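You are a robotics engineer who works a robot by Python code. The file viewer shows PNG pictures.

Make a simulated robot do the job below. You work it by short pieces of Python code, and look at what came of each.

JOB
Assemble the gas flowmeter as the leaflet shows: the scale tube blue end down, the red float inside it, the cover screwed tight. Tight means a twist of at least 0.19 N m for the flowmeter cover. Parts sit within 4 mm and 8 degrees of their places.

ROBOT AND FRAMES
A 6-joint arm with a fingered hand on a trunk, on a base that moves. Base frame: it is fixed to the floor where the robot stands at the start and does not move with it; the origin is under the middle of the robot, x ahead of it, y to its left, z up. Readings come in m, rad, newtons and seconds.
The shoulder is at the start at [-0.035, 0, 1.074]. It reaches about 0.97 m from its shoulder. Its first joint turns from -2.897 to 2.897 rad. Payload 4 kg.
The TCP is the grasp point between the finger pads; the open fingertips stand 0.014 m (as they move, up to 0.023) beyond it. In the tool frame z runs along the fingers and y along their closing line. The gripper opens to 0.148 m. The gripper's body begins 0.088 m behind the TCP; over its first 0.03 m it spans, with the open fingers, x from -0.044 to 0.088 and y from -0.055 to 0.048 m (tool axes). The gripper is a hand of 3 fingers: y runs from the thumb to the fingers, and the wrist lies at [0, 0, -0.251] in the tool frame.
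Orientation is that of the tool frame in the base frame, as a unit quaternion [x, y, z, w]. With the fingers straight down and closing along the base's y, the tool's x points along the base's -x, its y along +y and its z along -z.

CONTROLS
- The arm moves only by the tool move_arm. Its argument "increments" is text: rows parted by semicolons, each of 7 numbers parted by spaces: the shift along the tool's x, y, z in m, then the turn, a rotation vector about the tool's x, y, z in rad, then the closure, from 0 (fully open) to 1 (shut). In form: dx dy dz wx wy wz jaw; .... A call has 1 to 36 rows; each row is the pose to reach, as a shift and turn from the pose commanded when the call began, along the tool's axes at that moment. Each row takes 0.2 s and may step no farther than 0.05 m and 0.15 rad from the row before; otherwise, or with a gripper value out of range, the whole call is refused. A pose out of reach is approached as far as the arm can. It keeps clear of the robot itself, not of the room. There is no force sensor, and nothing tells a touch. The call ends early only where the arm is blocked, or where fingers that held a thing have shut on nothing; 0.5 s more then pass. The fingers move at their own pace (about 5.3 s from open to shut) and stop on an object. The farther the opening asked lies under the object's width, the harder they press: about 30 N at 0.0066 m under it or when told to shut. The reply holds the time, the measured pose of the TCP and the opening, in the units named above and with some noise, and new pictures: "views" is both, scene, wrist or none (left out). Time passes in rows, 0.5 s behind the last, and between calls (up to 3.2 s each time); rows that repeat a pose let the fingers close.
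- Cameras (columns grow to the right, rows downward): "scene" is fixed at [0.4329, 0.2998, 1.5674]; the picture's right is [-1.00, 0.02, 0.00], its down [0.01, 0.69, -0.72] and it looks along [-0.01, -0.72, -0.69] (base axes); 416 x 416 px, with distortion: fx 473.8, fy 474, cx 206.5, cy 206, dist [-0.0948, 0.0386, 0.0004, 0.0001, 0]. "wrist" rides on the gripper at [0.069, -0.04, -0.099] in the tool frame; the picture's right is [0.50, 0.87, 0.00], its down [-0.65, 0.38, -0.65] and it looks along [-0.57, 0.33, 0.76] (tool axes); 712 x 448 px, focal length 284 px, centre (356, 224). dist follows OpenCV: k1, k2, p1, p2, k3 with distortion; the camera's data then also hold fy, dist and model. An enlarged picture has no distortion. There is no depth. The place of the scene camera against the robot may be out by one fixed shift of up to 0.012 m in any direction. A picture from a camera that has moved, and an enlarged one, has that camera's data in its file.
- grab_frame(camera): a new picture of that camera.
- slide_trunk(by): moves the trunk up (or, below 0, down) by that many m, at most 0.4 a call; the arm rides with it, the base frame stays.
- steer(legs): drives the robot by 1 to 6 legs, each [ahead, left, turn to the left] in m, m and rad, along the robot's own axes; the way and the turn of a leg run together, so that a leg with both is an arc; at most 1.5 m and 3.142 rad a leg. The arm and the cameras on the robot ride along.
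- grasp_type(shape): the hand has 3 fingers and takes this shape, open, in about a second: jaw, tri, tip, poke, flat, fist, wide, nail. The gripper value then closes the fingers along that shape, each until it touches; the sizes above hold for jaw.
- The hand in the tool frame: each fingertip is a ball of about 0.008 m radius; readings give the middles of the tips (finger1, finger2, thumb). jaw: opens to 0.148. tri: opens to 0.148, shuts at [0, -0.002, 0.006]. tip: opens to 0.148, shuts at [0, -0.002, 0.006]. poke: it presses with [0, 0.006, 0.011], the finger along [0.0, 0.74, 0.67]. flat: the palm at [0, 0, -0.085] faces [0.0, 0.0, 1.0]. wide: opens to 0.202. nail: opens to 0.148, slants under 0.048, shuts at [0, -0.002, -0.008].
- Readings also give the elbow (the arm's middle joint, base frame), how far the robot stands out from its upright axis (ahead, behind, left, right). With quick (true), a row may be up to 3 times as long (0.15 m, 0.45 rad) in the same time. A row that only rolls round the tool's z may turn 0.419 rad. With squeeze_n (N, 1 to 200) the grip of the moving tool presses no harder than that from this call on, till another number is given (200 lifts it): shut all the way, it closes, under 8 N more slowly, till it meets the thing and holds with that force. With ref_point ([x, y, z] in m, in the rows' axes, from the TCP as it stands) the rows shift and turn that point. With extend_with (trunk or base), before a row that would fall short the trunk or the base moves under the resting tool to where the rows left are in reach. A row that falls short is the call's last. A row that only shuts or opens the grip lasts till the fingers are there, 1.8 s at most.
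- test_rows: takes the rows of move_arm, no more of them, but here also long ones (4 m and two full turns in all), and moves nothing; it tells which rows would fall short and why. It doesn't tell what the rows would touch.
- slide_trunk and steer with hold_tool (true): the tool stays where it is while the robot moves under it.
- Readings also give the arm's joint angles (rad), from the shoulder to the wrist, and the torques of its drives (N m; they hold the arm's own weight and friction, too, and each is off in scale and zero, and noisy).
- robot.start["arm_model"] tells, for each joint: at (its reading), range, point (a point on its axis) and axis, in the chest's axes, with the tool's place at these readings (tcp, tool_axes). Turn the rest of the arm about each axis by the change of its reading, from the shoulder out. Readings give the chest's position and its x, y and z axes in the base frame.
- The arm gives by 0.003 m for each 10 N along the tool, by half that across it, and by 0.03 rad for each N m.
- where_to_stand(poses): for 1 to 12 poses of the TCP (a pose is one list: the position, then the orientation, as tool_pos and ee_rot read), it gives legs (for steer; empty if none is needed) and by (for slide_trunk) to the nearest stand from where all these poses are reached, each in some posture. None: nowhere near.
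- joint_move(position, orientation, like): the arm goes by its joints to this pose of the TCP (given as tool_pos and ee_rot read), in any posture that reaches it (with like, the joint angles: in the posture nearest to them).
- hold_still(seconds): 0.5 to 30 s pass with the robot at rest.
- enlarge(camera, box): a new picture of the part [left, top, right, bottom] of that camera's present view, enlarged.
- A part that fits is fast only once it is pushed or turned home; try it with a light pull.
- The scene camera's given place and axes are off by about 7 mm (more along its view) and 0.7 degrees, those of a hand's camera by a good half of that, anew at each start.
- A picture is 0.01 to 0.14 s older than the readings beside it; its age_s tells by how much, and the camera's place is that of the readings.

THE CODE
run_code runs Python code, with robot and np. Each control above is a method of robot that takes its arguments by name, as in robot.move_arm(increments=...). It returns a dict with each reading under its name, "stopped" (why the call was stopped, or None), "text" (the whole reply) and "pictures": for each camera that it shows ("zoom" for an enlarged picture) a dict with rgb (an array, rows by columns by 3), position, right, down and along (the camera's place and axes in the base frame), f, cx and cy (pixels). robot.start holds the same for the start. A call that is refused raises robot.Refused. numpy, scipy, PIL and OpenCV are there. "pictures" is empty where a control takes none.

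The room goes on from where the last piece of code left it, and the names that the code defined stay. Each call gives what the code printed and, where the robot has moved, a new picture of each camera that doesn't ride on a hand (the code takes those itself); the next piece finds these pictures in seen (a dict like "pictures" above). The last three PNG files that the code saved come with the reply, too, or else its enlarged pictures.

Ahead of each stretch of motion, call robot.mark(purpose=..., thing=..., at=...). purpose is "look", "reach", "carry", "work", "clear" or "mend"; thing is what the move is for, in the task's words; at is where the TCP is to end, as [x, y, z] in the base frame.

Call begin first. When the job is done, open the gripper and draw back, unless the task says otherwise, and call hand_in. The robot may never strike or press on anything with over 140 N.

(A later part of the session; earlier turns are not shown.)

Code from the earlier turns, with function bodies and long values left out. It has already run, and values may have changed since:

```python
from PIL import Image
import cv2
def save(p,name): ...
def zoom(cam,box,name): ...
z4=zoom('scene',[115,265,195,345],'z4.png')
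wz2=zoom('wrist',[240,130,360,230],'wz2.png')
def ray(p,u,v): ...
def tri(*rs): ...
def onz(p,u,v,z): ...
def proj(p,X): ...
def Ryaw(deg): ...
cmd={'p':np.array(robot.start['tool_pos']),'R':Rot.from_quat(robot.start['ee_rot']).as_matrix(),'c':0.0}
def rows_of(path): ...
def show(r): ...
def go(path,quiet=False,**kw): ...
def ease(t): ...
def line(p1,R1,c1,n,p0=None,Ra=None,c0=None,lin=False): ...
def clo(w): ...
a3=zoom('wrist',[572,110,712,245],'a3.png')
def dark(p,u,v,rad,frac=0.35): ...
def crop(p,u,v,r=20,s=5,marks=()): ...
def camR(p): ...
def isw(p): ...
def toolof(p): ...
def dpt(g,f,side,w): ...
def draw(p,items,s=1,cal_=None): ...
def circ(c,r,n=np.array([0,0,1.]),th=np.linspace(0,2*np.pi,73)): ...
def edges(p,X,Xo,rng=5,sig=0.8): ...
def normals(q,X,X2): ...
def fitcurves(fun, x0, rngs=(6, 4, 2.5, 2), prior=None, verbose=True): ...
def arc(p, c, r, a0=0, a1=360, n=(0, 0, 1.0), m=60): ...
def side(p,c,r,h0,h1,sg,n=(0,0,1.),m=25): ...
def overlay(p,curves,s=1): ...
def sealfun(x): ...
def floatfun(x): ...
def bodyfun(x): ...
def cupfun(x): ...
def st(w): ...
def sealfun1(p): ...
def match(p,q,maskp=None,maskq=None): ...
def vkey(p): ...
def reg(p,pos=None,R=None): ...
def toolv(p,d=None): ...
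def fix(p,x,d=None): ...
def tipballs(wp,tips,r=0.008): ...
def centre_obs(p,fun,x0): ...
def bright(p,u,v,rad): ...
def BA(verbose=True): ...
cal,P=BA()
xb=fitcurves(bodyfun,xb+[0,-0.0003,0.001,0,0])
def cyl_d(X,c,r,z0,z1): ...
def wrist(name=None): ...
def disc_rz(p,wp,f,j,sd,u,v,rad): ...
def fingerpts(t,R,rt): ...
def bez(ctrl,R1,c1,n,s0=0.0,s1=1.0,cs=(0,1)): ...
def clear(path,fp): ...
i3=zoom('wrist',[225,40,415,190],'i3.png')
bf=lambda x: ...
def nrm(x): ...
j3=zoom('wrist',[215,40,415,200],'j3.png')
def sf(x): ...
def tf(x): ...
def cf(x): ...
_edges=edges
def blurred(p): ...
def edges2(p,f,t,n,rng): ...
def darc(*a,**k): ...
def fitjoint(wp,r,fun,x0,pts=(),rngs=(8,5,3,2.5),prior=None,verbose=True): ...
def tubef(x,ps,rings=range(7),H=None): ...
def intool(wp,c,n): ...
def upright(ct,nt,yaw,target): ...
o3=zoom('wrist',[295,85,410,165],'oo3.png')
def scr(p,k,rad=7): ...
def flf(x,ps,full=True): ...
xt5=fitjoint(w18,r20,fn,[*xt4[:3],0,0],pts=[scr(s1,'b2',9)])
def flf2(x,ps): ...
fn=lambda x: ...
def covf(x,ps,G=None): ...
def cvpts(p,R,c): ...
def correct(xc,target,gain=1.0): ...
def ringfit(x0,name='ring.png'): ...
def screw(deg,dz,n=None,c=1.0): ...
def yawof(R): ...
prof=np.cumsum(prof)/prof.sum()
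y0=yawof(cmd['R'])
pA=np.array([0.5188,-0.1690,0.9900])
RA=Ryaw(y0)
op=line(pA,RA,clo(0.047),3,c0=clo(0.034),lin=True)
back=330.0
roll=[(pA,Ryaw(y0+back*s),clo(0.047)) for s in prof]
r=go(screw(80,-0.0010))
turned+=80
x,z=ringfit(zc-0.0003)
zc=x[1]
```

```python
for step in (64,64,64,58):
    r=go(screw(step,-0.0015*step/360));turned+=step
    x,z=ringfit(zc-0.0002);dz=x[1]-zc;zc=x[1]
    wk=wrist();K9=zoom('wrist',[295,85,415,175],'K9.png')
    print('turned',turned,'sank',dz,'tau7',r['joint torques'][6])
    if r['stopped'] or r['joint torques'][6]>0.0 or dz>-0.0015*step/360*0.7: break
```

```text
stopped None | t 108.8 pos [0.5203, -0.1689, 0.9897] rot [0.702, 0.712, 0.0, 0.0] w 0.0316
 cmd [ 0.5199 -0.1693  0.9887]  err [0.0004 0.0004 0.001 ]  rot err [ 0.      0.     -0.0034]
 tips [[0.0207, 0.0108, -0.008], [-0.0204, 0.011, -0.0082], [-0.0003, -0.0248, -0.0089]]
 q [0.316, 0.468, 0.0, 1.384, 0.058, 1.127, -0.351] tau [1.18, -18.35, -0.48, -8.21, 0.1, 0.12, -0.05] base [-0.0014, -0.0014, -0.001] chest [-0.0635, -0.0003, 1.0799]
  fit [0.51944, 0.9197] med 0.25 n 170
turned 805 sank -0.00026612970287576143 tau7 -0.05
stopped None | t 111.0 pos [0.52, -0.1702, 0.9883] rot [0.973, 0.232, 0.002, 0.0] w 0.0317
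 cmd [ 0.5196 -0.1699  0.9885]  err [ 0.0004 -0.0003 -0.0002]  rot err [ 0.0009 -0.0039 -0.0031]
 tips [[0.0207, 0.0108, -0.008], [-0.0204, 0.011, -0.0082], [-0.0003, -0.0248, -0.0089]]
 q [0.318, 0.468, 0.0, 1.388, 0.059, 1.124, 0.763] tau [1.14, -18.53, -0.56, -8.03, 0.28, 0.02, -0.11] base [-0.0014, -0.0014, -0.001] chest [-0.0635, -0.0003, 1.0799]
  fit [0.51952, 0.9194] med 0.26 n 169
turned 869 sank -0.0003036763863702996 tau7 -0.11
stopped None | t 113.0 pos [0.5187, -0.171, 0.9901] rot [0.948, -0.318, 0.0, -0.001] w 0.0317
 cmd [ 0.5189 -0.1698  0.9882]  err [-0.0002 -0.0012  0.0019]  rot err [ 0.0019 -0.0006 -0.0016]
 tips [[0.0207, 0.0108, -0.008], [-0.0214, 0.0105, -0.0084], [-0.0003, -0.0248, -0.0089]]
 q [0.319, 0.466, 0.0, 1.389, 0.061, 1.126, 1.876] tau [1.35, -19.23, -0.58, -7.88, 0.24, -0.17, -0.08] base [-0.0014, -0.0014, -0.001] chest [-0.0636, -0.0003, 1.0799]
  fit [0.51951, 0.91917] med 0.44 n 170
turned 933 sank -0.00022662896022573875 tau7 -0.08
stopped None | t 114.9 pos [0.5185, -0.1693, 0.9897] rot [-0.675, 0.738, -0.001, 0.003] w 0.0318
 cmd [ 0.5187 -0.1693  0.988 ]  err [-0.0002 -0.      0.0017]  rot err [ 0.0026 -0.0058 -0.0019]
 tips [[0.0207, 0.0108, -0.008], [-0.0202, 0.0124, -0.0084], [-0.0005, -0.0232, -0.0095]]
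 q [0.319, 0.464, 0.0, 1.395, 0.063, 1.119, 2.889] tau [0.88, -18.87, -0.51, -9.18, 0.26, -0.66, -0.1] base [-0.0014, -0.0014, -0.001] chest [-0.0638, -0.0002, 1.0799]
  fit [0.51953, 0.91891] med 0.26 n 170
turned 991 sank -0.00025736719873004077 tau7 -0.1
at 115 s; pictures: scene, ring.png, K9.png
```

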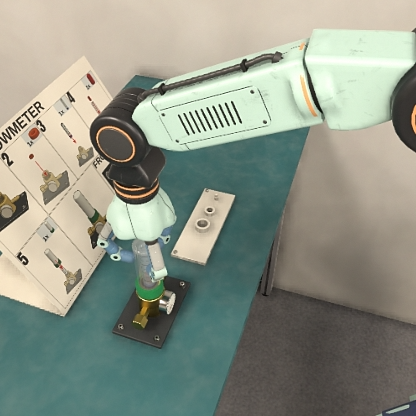

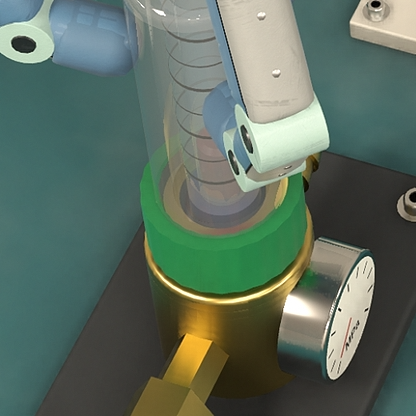

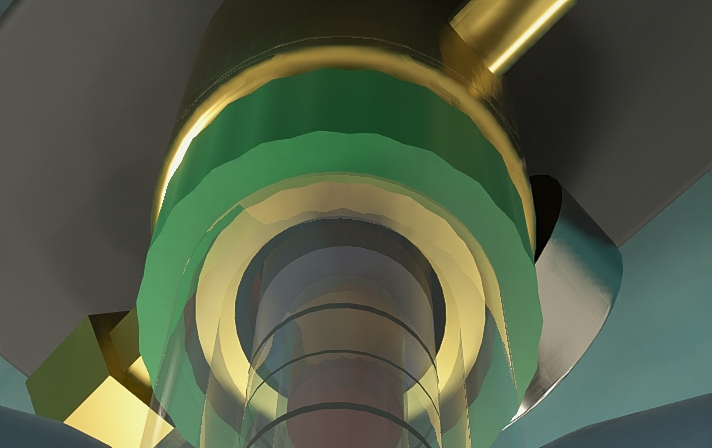

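```python
y0=yawof(cmd['R'])
pA=np.array([0.5189,-0.1692,0.9885]);RA=Ryaw(y0)
op=line(pA,RA,clo(0.047),3,c0=clo(0.034),lin=True)
back=240.0;n=13
prof2=np.r_[0.4,0.8,np.ones(n-4),0.8,0.4];prof2=np.cumsum(prof2)/prof2.sum()
roll=[(pA,Ryaw(y0+back*s),clo(0.047)) for s in prof2]
robot.mark(purpose='reach',thing='cover (new grip for more turning)',at=pA.tolist())
r=go(op+roll+[(np.array([0.5194,-0.1690,0.9885]),roll[-1][1],1.0)])
x,z=ringfit(zc);zc=x[1]
wk=wrist();K10=zoom('wrist',[295,85,415,175],'K10.png')
robot.mark(purpose='work',thing='cover',at=[0.519,-0.169,0.988])
for i,step in enumerate((50,30,30,30,30)):
    r=go(screw(step,-0.0015*step/360-(0.0005 if i==0 else 0)));turned+=step
    x,z=ringfit(zc-0.0001);dz=x[1]-zc;zc=x[1]
    wk=wrist();K11=zoom('wrist',[295,85,415,175],'K11.png')
    print('turned',turned,'sank',dz,'tau7',r['joint torques'][6])
    if r['stopped'] or r['joint torques'][6]>-0.01 or dz>-0.0015*step/360*0.4: break
```

```text
stopped None | t 120.8 pos [0.5199, -0.1693, 0.9895] rot [0.301, 0.954, -0.001, 0.003] w 0.0322
 cmd [ 0.5194 -0.169   0.9885]  err [ 0.0005 -0.0003  0.001 ]  rot err [-0.0037 -0.0051 -0.0004]
 tips [[0.0211, 0.0124, -0.008], [-0.0198, 0.0111, -0.0081], [-0.0003, -0.0246, -0.0079]]
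 q [0.316, 0.466, 0.0, 1.388, 0.058, 1.124, -1.297] tau [1.1, -19.2, -0.51, -8.14, 0.13, 0.14, -0.07] base [-0.0014, -0.0014, -0.001] chest [-0.0635, -0.0003, 1.0799]
  fit [0.51952, 0.91892] med 0.29 n 170
stopped None | t 122.6 pos [0.5195, -0.1708, 0.9891] rot [0.676, 0.737, 0.001, 0.003] w 0.0326
 cmd [ 0.5197 -0.1694  0.9878]  err [-0.0002 -0.0014  0.0013]  rot err [-0.0026 -0.0058 -0.001 ]
 tips [[0.0208, 0.0112, -0.0092], [-0.0199, 0.0107, -0.0091], [-0.0003, -0.0246, -0.0079]]
 q [0.316, 0.468, 0.0, 1.389, 0.056, 1.119, -0.422] tau [1.17, -18.32, -0.46, -8.16, 0.37, 0.19, -0.06] base [-0.0014, -0.0014, -0.001] chest [-0.0636, -0.0003, 1.0799]
  fit [0.5195, 0.91869] med 0.48 n 168
turned 1041 sank -0.0002301819790295756 tau7 -0.06
stopped None | t 123.7 pos [0.5191, -0.1713, 0.9889] rot [0.844, 0.537, 0.001, -0.001] w 0.0326
 cmd [ 0.5196 -0.1697  0.9877]  err [-0.0005 -0.0016  0.0012]  rot err [ 0.0028 -0.0006 -0.0012]
 tips [[0.0208, 0.0112, -0.0092], [-0.0199, 0.0107, -0.0091], [-0.0003, -0.0246, -0.0079]]
 q [0.319, 0.471, 0.0, 1.384, 0.061, 1.127, 0.094] tau [0.74, -18.9, -0.54, -7.86, 0.22, -0.03, -0.06] base [-0.0014, -0.0014, -0.001] chest [-0.0636, -0.0003, 1.0799]
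  fit [0.51948, 0.9186] med 0.49 n 170
turned 1071 sank -9.436842704180215e-05 tau7 -0.06
stopped None | t 124.8 pos [0.5191, -0.1714, 0.9886] rot [0.953, 0.302, 0.0, -0.003] w 0.0325
 cmd [ 0.5194 -0.17    0.9875]  err [-0.0003 -0.0014  0.0011]  rot err [0.0057 0.0018 0.0029]
 tips [[0.0197, 0.0113, -0.0095], [-0.0195, 0.0096, -0.0091], [-0.0003, -0.0246, -0.0079]]
 q [0.321, 0.473, 0.0, 1.382, 0.063, 1.131, 0.614] tau [0.82, -18.83, -0.49, -7.87, 0.39, 0.01, -0.04] base [-0.0014, -0.0014, -0.001] chest [-0.0636, -0.0004, 1.0799]
  fit [0.51947, 0.91845] med 0.44 n 170
turned 1101 sank -0.0001434743395558602 tau7 -0.04
stopped None | t 125.9 pos [0.519, -0.1715, 0.9882] rot [0.999, 0.043, 0.0, -0.001] w 0.0325
 cmd [ 0.5191 -0.1701  0.9874]  err [-0.0001 -0.0014  0.0008]  rot err [ 0.002   0.0001 -0.0013]
 tips [[0.0205, 0.0107, -0.0084], [-0.0195, 0.0096, -0.0091], [-0.0003, -0.0246, -0.0079]]
 q [0.319, 0.468, 0.0, 1.389, 0.059, 1.126, 1.145] tau [-0.61, -19.33, -0.52, -7.77, 0.83, -0.02, -0.06] base [-0.0014, -0.0014, -0.001] chest [-0.0636, -0.0006, 1.0799]
  fit [0.51949, 0.9183] med 0.43 n 170
turned 1131 sank -0.00014936870997872553 tau7 -0.06
stopped None | t 127.0 pos [0.5187, -0.1714, 0.988] rot [0.976, -0.216, 0.001, 0.0] w 0.0324
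 cmd [ 0.5188 -0.17    0.9873]  err [-0.0001 -0.0014  0.0007]  rot err [-0.0004 -0.002   0.0007]
 tips [[0.0205, 0.0107, -0.0084], [-0.0195, 0.0096, -0.0091], [-0.0003, -0.0246, -0.0079]]
 q [0.319, 0.466, 0.0, 1.393, 0.059, 1.121, 1.667] tau [1.02, -18.91, -0.56, -9.08, 0.43, -0.63, -0.07] base [-0.0014, -0.0014, -0.001] chest [-0.0637, -0.0003, 1.0799]
  fit [0.51949, 0.9182] med 0.44 n 170
turned 1161 sank -0.00010622993937114966 tau7 -0.07
at 127 s; pictures: scene, K10.png, ring.png, K11.png
```

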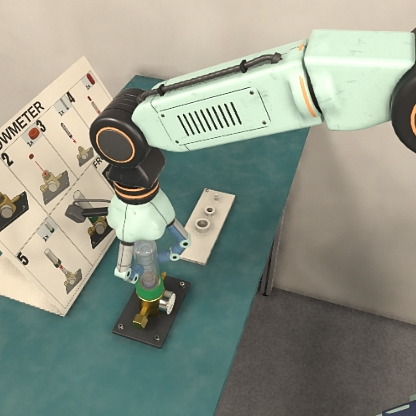

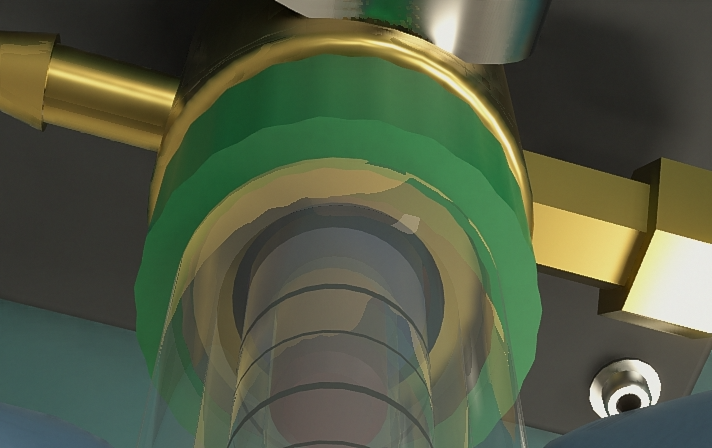

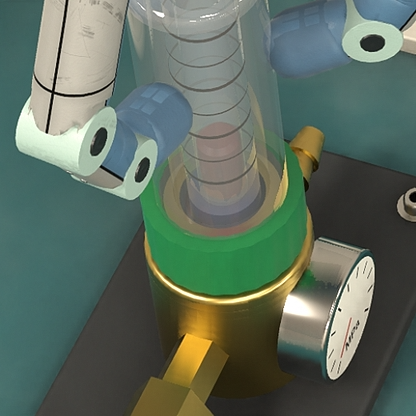

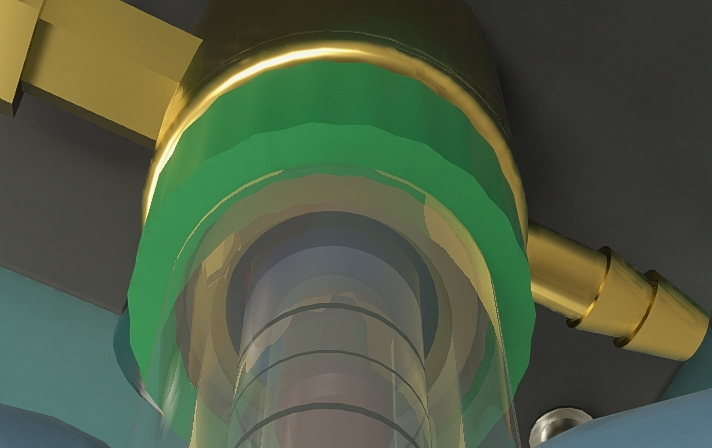

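```python
xr=fitcurves(lambda x:[side(p,[xb[0],xb[1],0.9],x[0],-0.012,0.014,s) for p,s in ((z4,1),(i3,-1),(j3,-1),(wz2,-1),(a3,-1))],[0.0235])
for p,a,b in ((z4,100,140),(z4,-140,-100),(a3,-135,-100),(wz2,-140,-100),(wz2,100,140),(o3,100,140),(o3,-140,-100)):
    fitcurves(lambda x:[arc(p,[xb[0],xb[1],x[0]],xr[0],a,b)],[0.916])
it=[('circ',[xb[0],xb[1],h],0.01685) for h in (0.919,0.9167)]+[('circ',[xb[0],xb[1],0.9157],xr[0],(0,255,255))]
Image.fromarray(np.hstack([draw(a3,it,3)[620:1344,1380:2136],draw(a3,[],3)[620:1344,1380:2136]])).save('o1.png')
Image.fromarray(np.hstack([draw(z4,it,4)[200:850,400:1100],draw(z4,[],4)[200:850,400:1100]])).save('o2.png')
```

```text
fit [0.02334] med 1.17 n 101
  fit [0.91686] med 0.29 n 57
  fit [0.91628] med 0.26 n 59
  fit [0.91631] med 0.24 n 60
  fit [0.91501] med 0.25 n 53
  fit [0.91436] med 0.67 n 53
  fit [0.91649] med 0.47 n 60
  fit [0.91657] med 0.74 n 60
at 127 s; pictures: o1.png, o2.png
```

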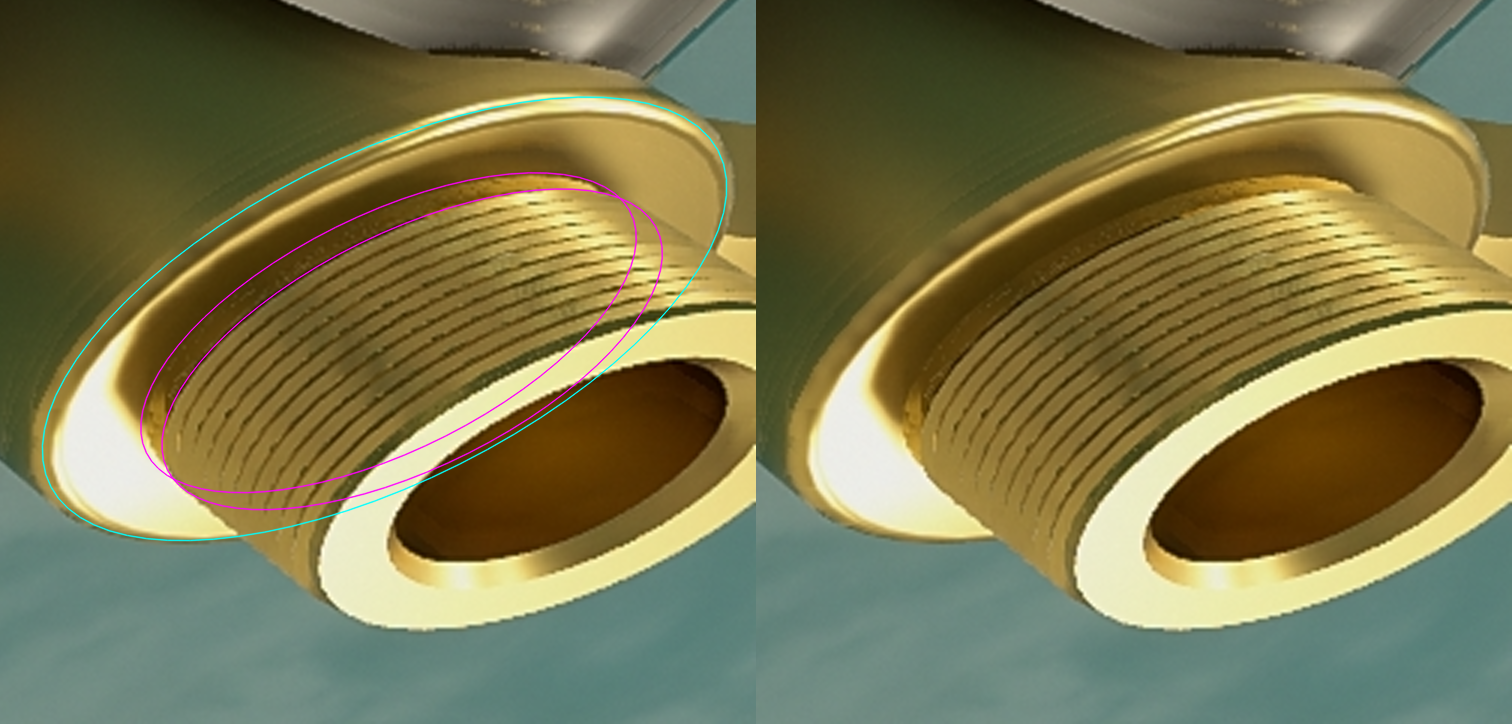

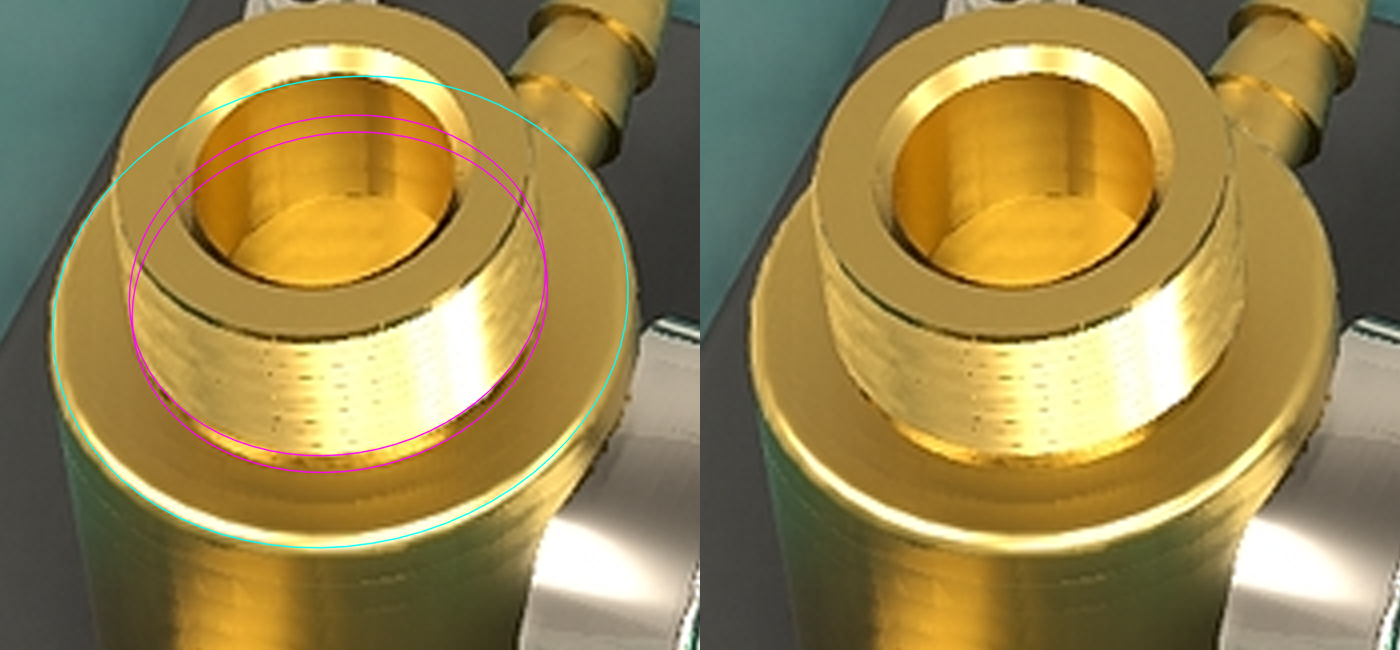

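```python
def turn_check(step,extra=0.0):
    global turned,zc,K12
    r=go(screw(step,-0.0015*step/360-extra));turned+=step
    x,z=ringfit(zc-0.0015*step/360);dz=x[1]-zc;zc=x[1]
    wk=wrist();K12=zoom('wrist',[295,85,415,175],'K12.png')
    print('turned',turned,'sank',round(dz*1000,3),'of',round(1.5*step/360,3),'tau7',r['joint torques'][6])
    return bool(r['stopped'] or r['joint torques'][6]>0.0 or dz>-0.0015*step/360+0.00008)
tight=turn_check(70)
if not tight:
    y0=yawof(cmd['R'])
    pA=np.array([0.5188,-0.1692,0.9875]);RA=Ryaw(y0)
    op=line(pA,RA,clo(0.047),3,c0=clo(0.034),lin=True)
    roll=[(pA,Ryaw(y0+330*s),clo(0.047)) for s in prof]
    robot.mark(purpose='reach',thing='cover (new grip for more turning)',at=pA.tolist())
    r=go(op+roll+[(pA,roll[-1][1],1.0)])
    wk=wrist();K10=zoom('wrist',[295,85,415,175],'K10.png')
    robot.mark(purpose='work',thing='cover',at=[0.519,-0.169,0.986])
    tight=turn_check(100,0.0005) or turn_check(95)
```

```text
stopped None | t 129.2 pos [0.518, -0.1692, 0.9886] rot [-0.676, 0.737, 0.001, 0.001] w 0.0327
 cmd [ 0.5185 -0.1694  0.987 ]  err [-0.0005  0.0002  0.0016]  rot err [ 0.0028 -0.0001  0.0009]
 tips [[0.0205, 0.0107, -0.0084], [-0.0197, 0.011, -0.0084], [-0.0005, -0.0251, -0.0093]]
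 q [0.318, 0.468, 0.0, 1.393, 0.059, 1.124, 2.89] tau [2.24, -18.76, -0.55, -9.56, -0.09, -0.85, -0.08] base [-0.0014, -0.0014, -0.001] chest [-0.0638, -0.0001, 1.0799]
  fit [0.51956, 0.91789] med 0.46 n 170
turned 1231 sank -0.304 of 0.292 tau7 -0.08
stopped None | t 135.6 pos [0.519, -0.1693, 0.9892] rot [-0.462, 0.887, 0.002, 0.001] w 0.0332
 cmd [ 0.5188 -0.1692  0.9875]  err [ 0.0002 -0.0001  0.0017]  rot err [0.0045 0.0001 0.0004]
 tips [[0.0209, 0.0124, -0.0083], [-0.0203, 0.0113, -0.0083], [-0.0001, -0.0238, -0.0087]]
 q [0.318, 0.466, 0.0, 1.391, 0.061, 1.126, -2.871] tau [1.49, -18.95, -0.54, -8.28, 0.06, -0.22, -0.09] base [-0.0014, -0.0014, -0.001] chest [-0.0635, -0.0002, 1.0799]
stopped None | t 139.2 pos [0.5192, -0.1691, 0.9886] rot [0.382, 0.924, 0.001, 0.002] w 0.0325
 cmd [ 0.5197 -0.1691  0.9866]  err [-0.0005  0.      0.002 ]  rot err [ 0.0003 -0.0045  0.0013]
 tips [[0.0208, 0.0115, -0.009], [-0.0207, 0.0118, -0.0085], [-0.0001, -0.0238, -0.0087]]
 q [0.316, 0.466, 0.0, 1.393, 0.058, 1.119, -1.122] tau [1.12, -17.57, -0.53, -7.27, 0.22, 0.12, -0.11] base [-0.0014, -0.0014, -0.001] chest [-0.0637, -0.0003, 1.0799]
  fit [0.51946, 0.91742] med 0.49 n 170
turned 1331 sank -0.476 of 0.417 tau7 -0.11
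stopped None | t 142.0 pos [0.519, -0.1711, 0.9877] rot [0.939, 0.343, 0.002, 0.001] w 0.0328
 cmd [ 0.5197 -0.17    0.9862]  err [-0.0007 -0.0011  0.0015]  rot err [-0.0005 -0.0044  0.0023]
 tips [[0.0212, 0.0115, -0.0091], [-0.0186, 0.0126, -0.0093], [-0.0001, -0.0238, -0.0087]]
 q [0.319, 0.468, 0.0, 1.393, 0.061, 1.119, 0.529] tau [0.98, -17.3, -0.56, -8.07, 0.39, -0.29, 0.01] base [-0.0014, -0.0014, -0.001] chest [-0.0637, -0.0003, 1.0799]
  fit [0.51949, 0.91701] med 0.54 n 170
turned 1426 sank -0.411 of 0.396 tau7 0.01
at 142 s; pictures: scene, K10.png, ring.png, K12.png
```

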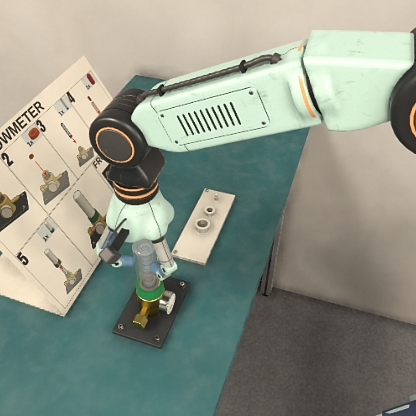

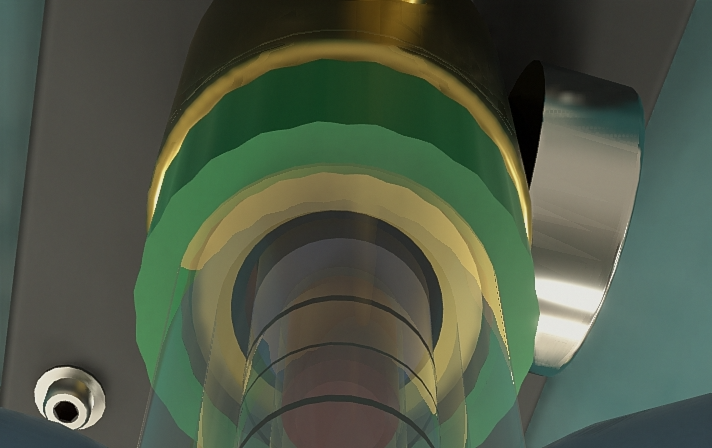

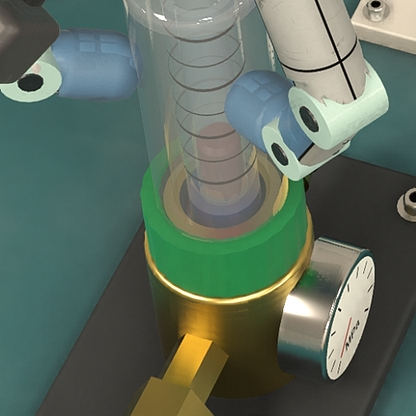

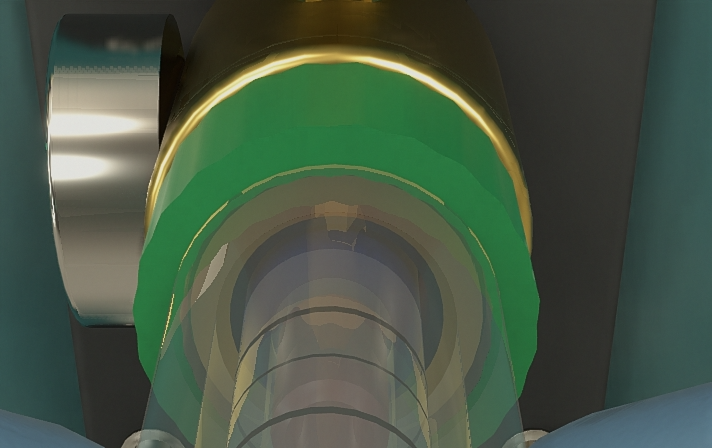

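```python
def knurl(p,zb,N=None):
    c0=fitcurves(lambda x:[arc(p,x[:3],0.0225,-75,75,m=150)],[xb[0],xb[1],zb],rngs=(14,8,5,4),verbose=False)
    _,f,t=arc(p,c0,0.0225,-70,70,m=400);q=fix(p,cal);n=normals(q,f(t),f(t+1e-4));e,ok=_edges(p,f(t),n,4)
    X=np.array([onz(q,u,v,c0[2]) for u,v in e[ok]])-c0;a=np.arctan2(X[:,1],X[:,0]);rr=np.hypot(X[:,0],X[:,1])-0.0225
    out={}
    for k in ([N] if N else range(16,33)):
        A=np.stack([np.cos(k*a),np.sin(k*a),np.ones_like(a),np.cos(a),np.sin(a)],1);s=np.linalg.lstsq(A,rr,rcond=None)[0]
        out[k]=(round(np.hypot(s[0],s[1])*1000,3),round(np.degrees(np.arctan2(s[1],s[0]))/k,2))
    k=max(out,key=lambda k:out[k][0]);return k,*map(float,out[k])
print(knurl(K10,0.9179),knurl(K12,0.917))
turn_check(8);print(knurl(K12,0.917))
```

```text
(24, 0.116, -0.55) (16, 0.038, 0.89)
stopped None | t 142.7 pos [0.5189, -0.1711, 0.9876] rot [0.96, 0.279, 0.002, 0.0] w 0.0333
 cmd [ 0.5196 -0.1701  0.9862]  err [-0.0007 -0.001   0.0014]  rot err [ 0.0011 -0.0038  0.0071]
 tips [[0.0212, 0.0115, -0.0091], [-0.0186, 0.0126, -0.0093], [-0.0001, -0.0238, -0.0087]]
 q [0.319, 0.468, 0.0, 1.393, 0.061, 1.119, 0.667] tau [1.14, -18.6, -0.56, -8.16, 0.43, -0.27, 0.14] base [-0.0014, -0.0014, -0.001] chest [-0.0636, -0.0003, 1.0799]
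  fit [0.51954, 0.91696] med 0.51 n 170
turned 1434 sank -0.043 of 0.033 tau7 0.14
(19, 0.061, -4.08)
at 143 s; pictures: scene, ring.png, K12.png
```

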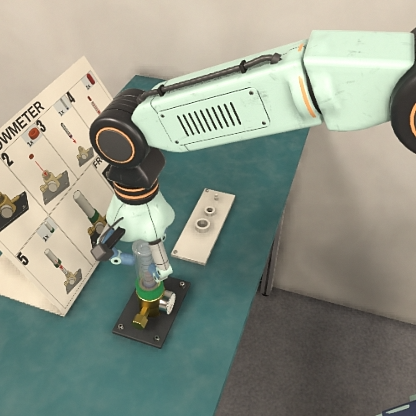

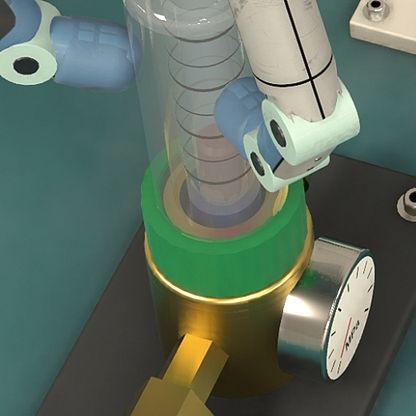

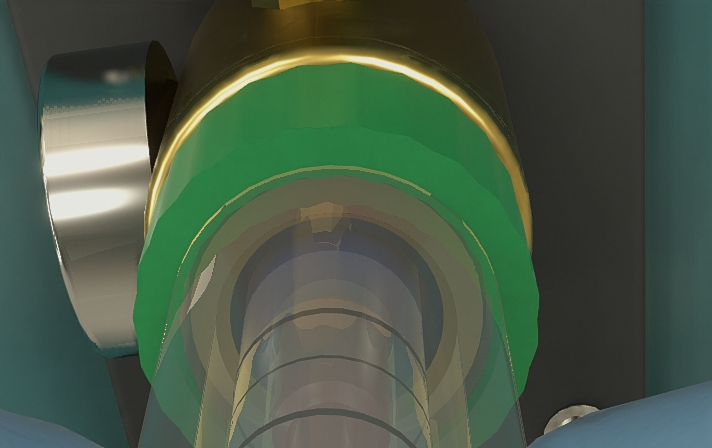

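```python
Kp=K12
turn_check(4)
```

```text
stopped None | t 143.2 pos [0.5191, -0.1712, 0.9874] rot [0.969, 0.248, 0.002, 0.001] w 0.0332
 cmd [ 0.5196 -0.1701  0.9861]  err [-0.0005 -0.0011  0.0013]  rot err [-0.001  -0.0044  0.0124]
 tips [[0.0212, 0.0115, -0.0091], [-0.0186, 0.0126, -0.0093], [-0.0001, -0.0238, -0.0087]]
 q [0.318, 0.469, 0.0, 1.393, 0.061, 1.117, 0.73] tau [0.91, -17.96, -0.55, -7.87, 0.58, -0.68, 0.19] base [-0.0014, -0.0014, -0.001] chest [-0.064, -0.0002, 1.0799]
  fit [0.51952, 0.91694] med 0.61 n 170
turned 1438 sank -0.022 of 0.017 tau7 0.19
at 143 s; pictures: scene, ring.png, K12.png
```

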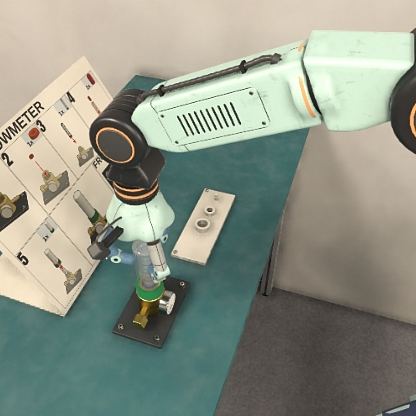

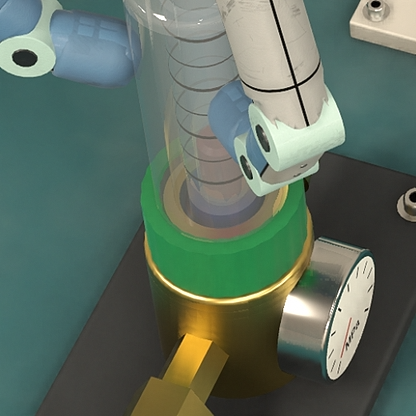

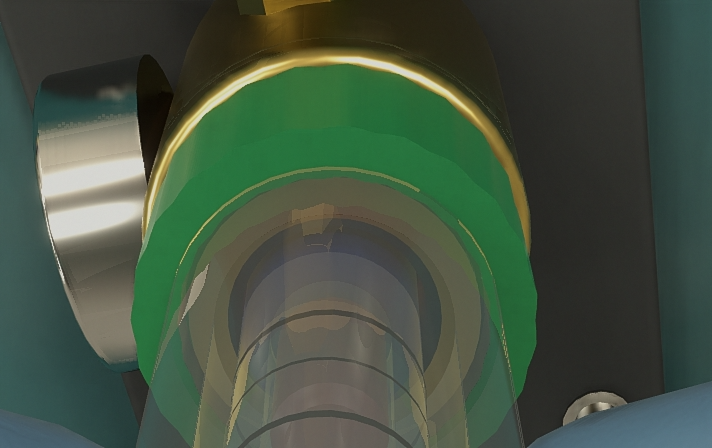

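```python
before=zoom('scene',[112,250,182,320],'before.png')
p0=cmd['p'].copy();pe=np.array([0.44,-0.165,1.16])
robot.mark(purpose='clear',thing='cover',at=pe.tolist())
op=line(p0+[-0.0003,0.0005,0.0008],cmd['R'],clo(0.047),3,c0=clo(0.034),lin=True)
sv=dict(cmd);cmd['p']=op[-1][0];cmd['c']=op[-1][2];q0=cmd['p']
path=bez([q0+[0,0,0.07],q0+[0,0,0.12],q0+[0,0,0.16],pe],cmd['R'],clo(0.13),15)
cmd.update(sv)
print(robot.test_rows(increments=rows_of(op+path))['text'])
r=go(op+path)
x,after=ringfit(zc,'after.png')
G1=zoom('scene',[95,225,205,355],'G1.png')
Image.fromarray(np.hstack([cv2.resize(p['rgb'][180:330,130:330],None,fx=4,fy=4,interpolation=cv2.INTER_CUBIC) for p in (before,after)])).save('ba.png')
wk=wrist('wend.png')
```

```text
every row is in reach
fingertips at the last pose, as now bent (base frame): [[0.463, -0.165, 1.17], [0.429, -0.186, 1.17], [0.428, -0.144, 1.17]]
stopped None | t 147.9 pos [0.4387, -0.1658, 1.1606] rot [0.97, 0.244, 0.002, -0.001] w 0.1283
 cmd [ 0.44  -0.165  1.16 ]  err [-0.0013 -0.0008  0.0006]  rot err [ 0.0029 -0.0034  0.0041]
 tips [[0.063, 0.0356, 0.0049], [-0.0631, 0.0365, 0.0065], [0.0001, -0.0725, 0.0063]]
 q [0.386, 0.161, 0.0, 1.381, 0.066, 1.44, 0.689] tau [1.03, -13.87, -0.48, -8.5, 0.17, 0.16, -0.09] base [-0.0014, -0.0014, -0.001] chest [-0.0635, -0.0003, 1.0799]
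  fit [0.5195, 0.91696] med 0.59 n 170
at 148 s; pictures: scene, G1.png, ba.png, wend.png
```

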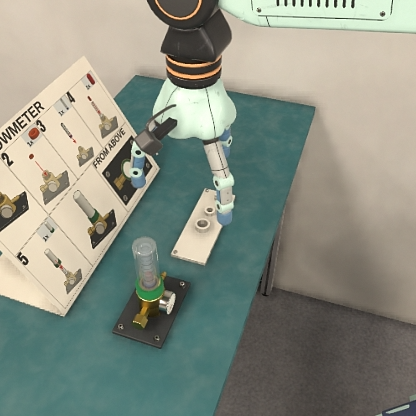

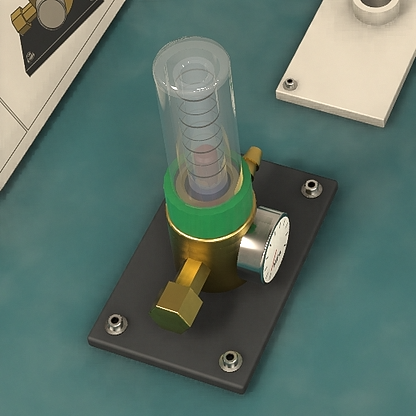

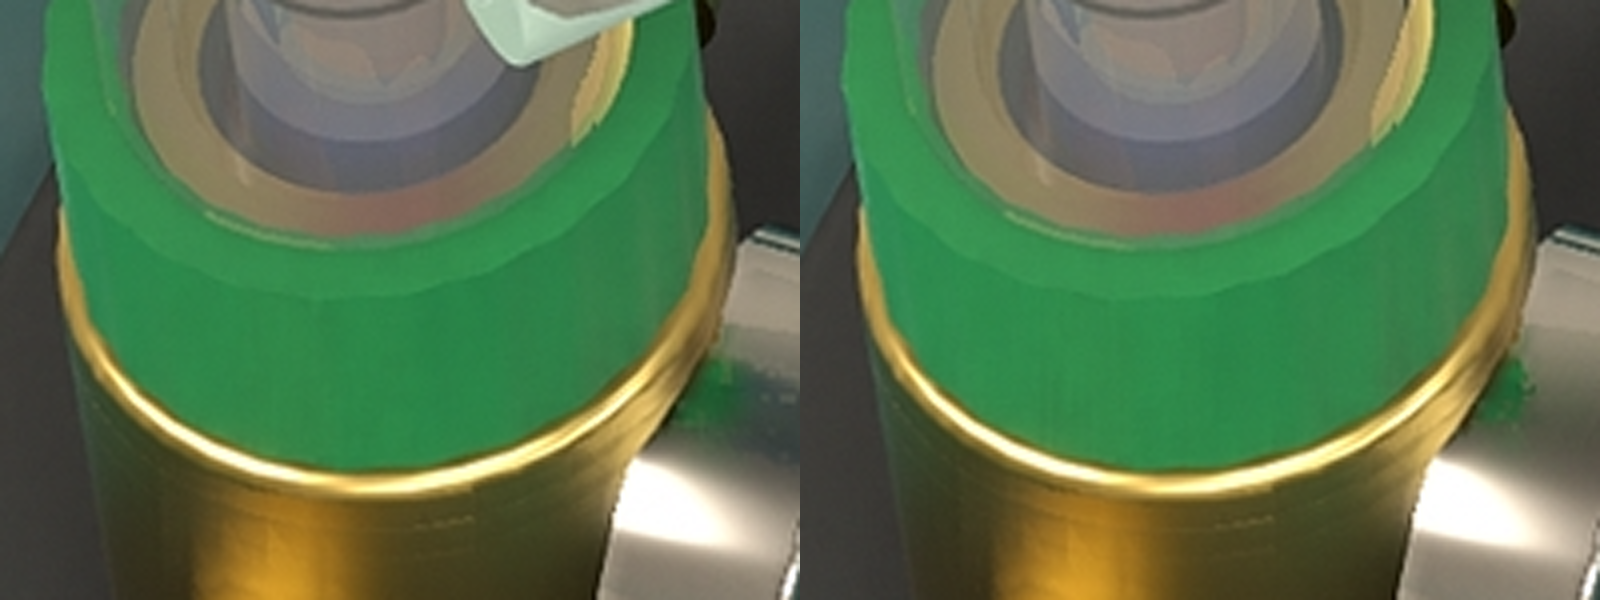

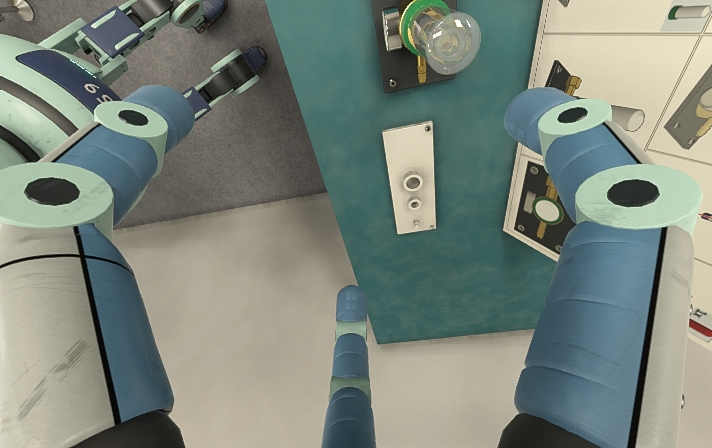

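```python
H1=zoom('scene',[110,235,180,305],'H1.png')
cs=tubef(xt5,(H1,))+[arc(H1,[0.5187,-0.1698,0.9587],0.0059,100,260)]
Image.fromarray(np.hstack([overlay(H1,cs,2)[:,230:680],cv2.resize(H1['rgb'],None,fx=2,fy=2,interpolation=cv2.INTER_CUBIC)[:,230:680]])).save('final.png')
```

```text
at 148 s; pictures: H1.png, final.png
```

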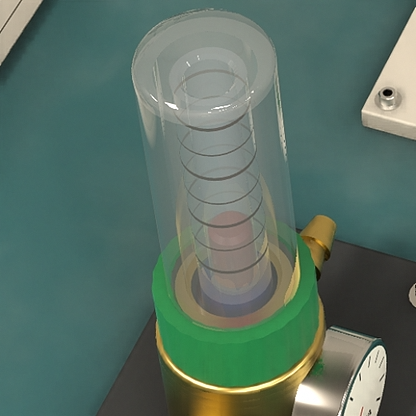

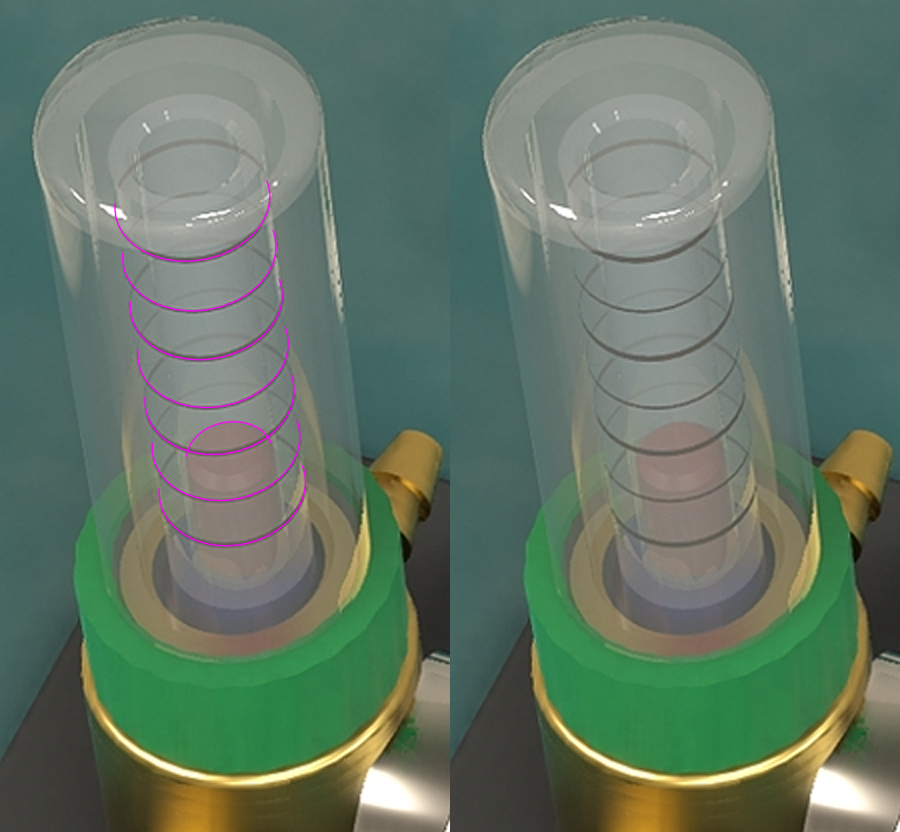

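Request:
hand_in()

```text
Handed in.
```

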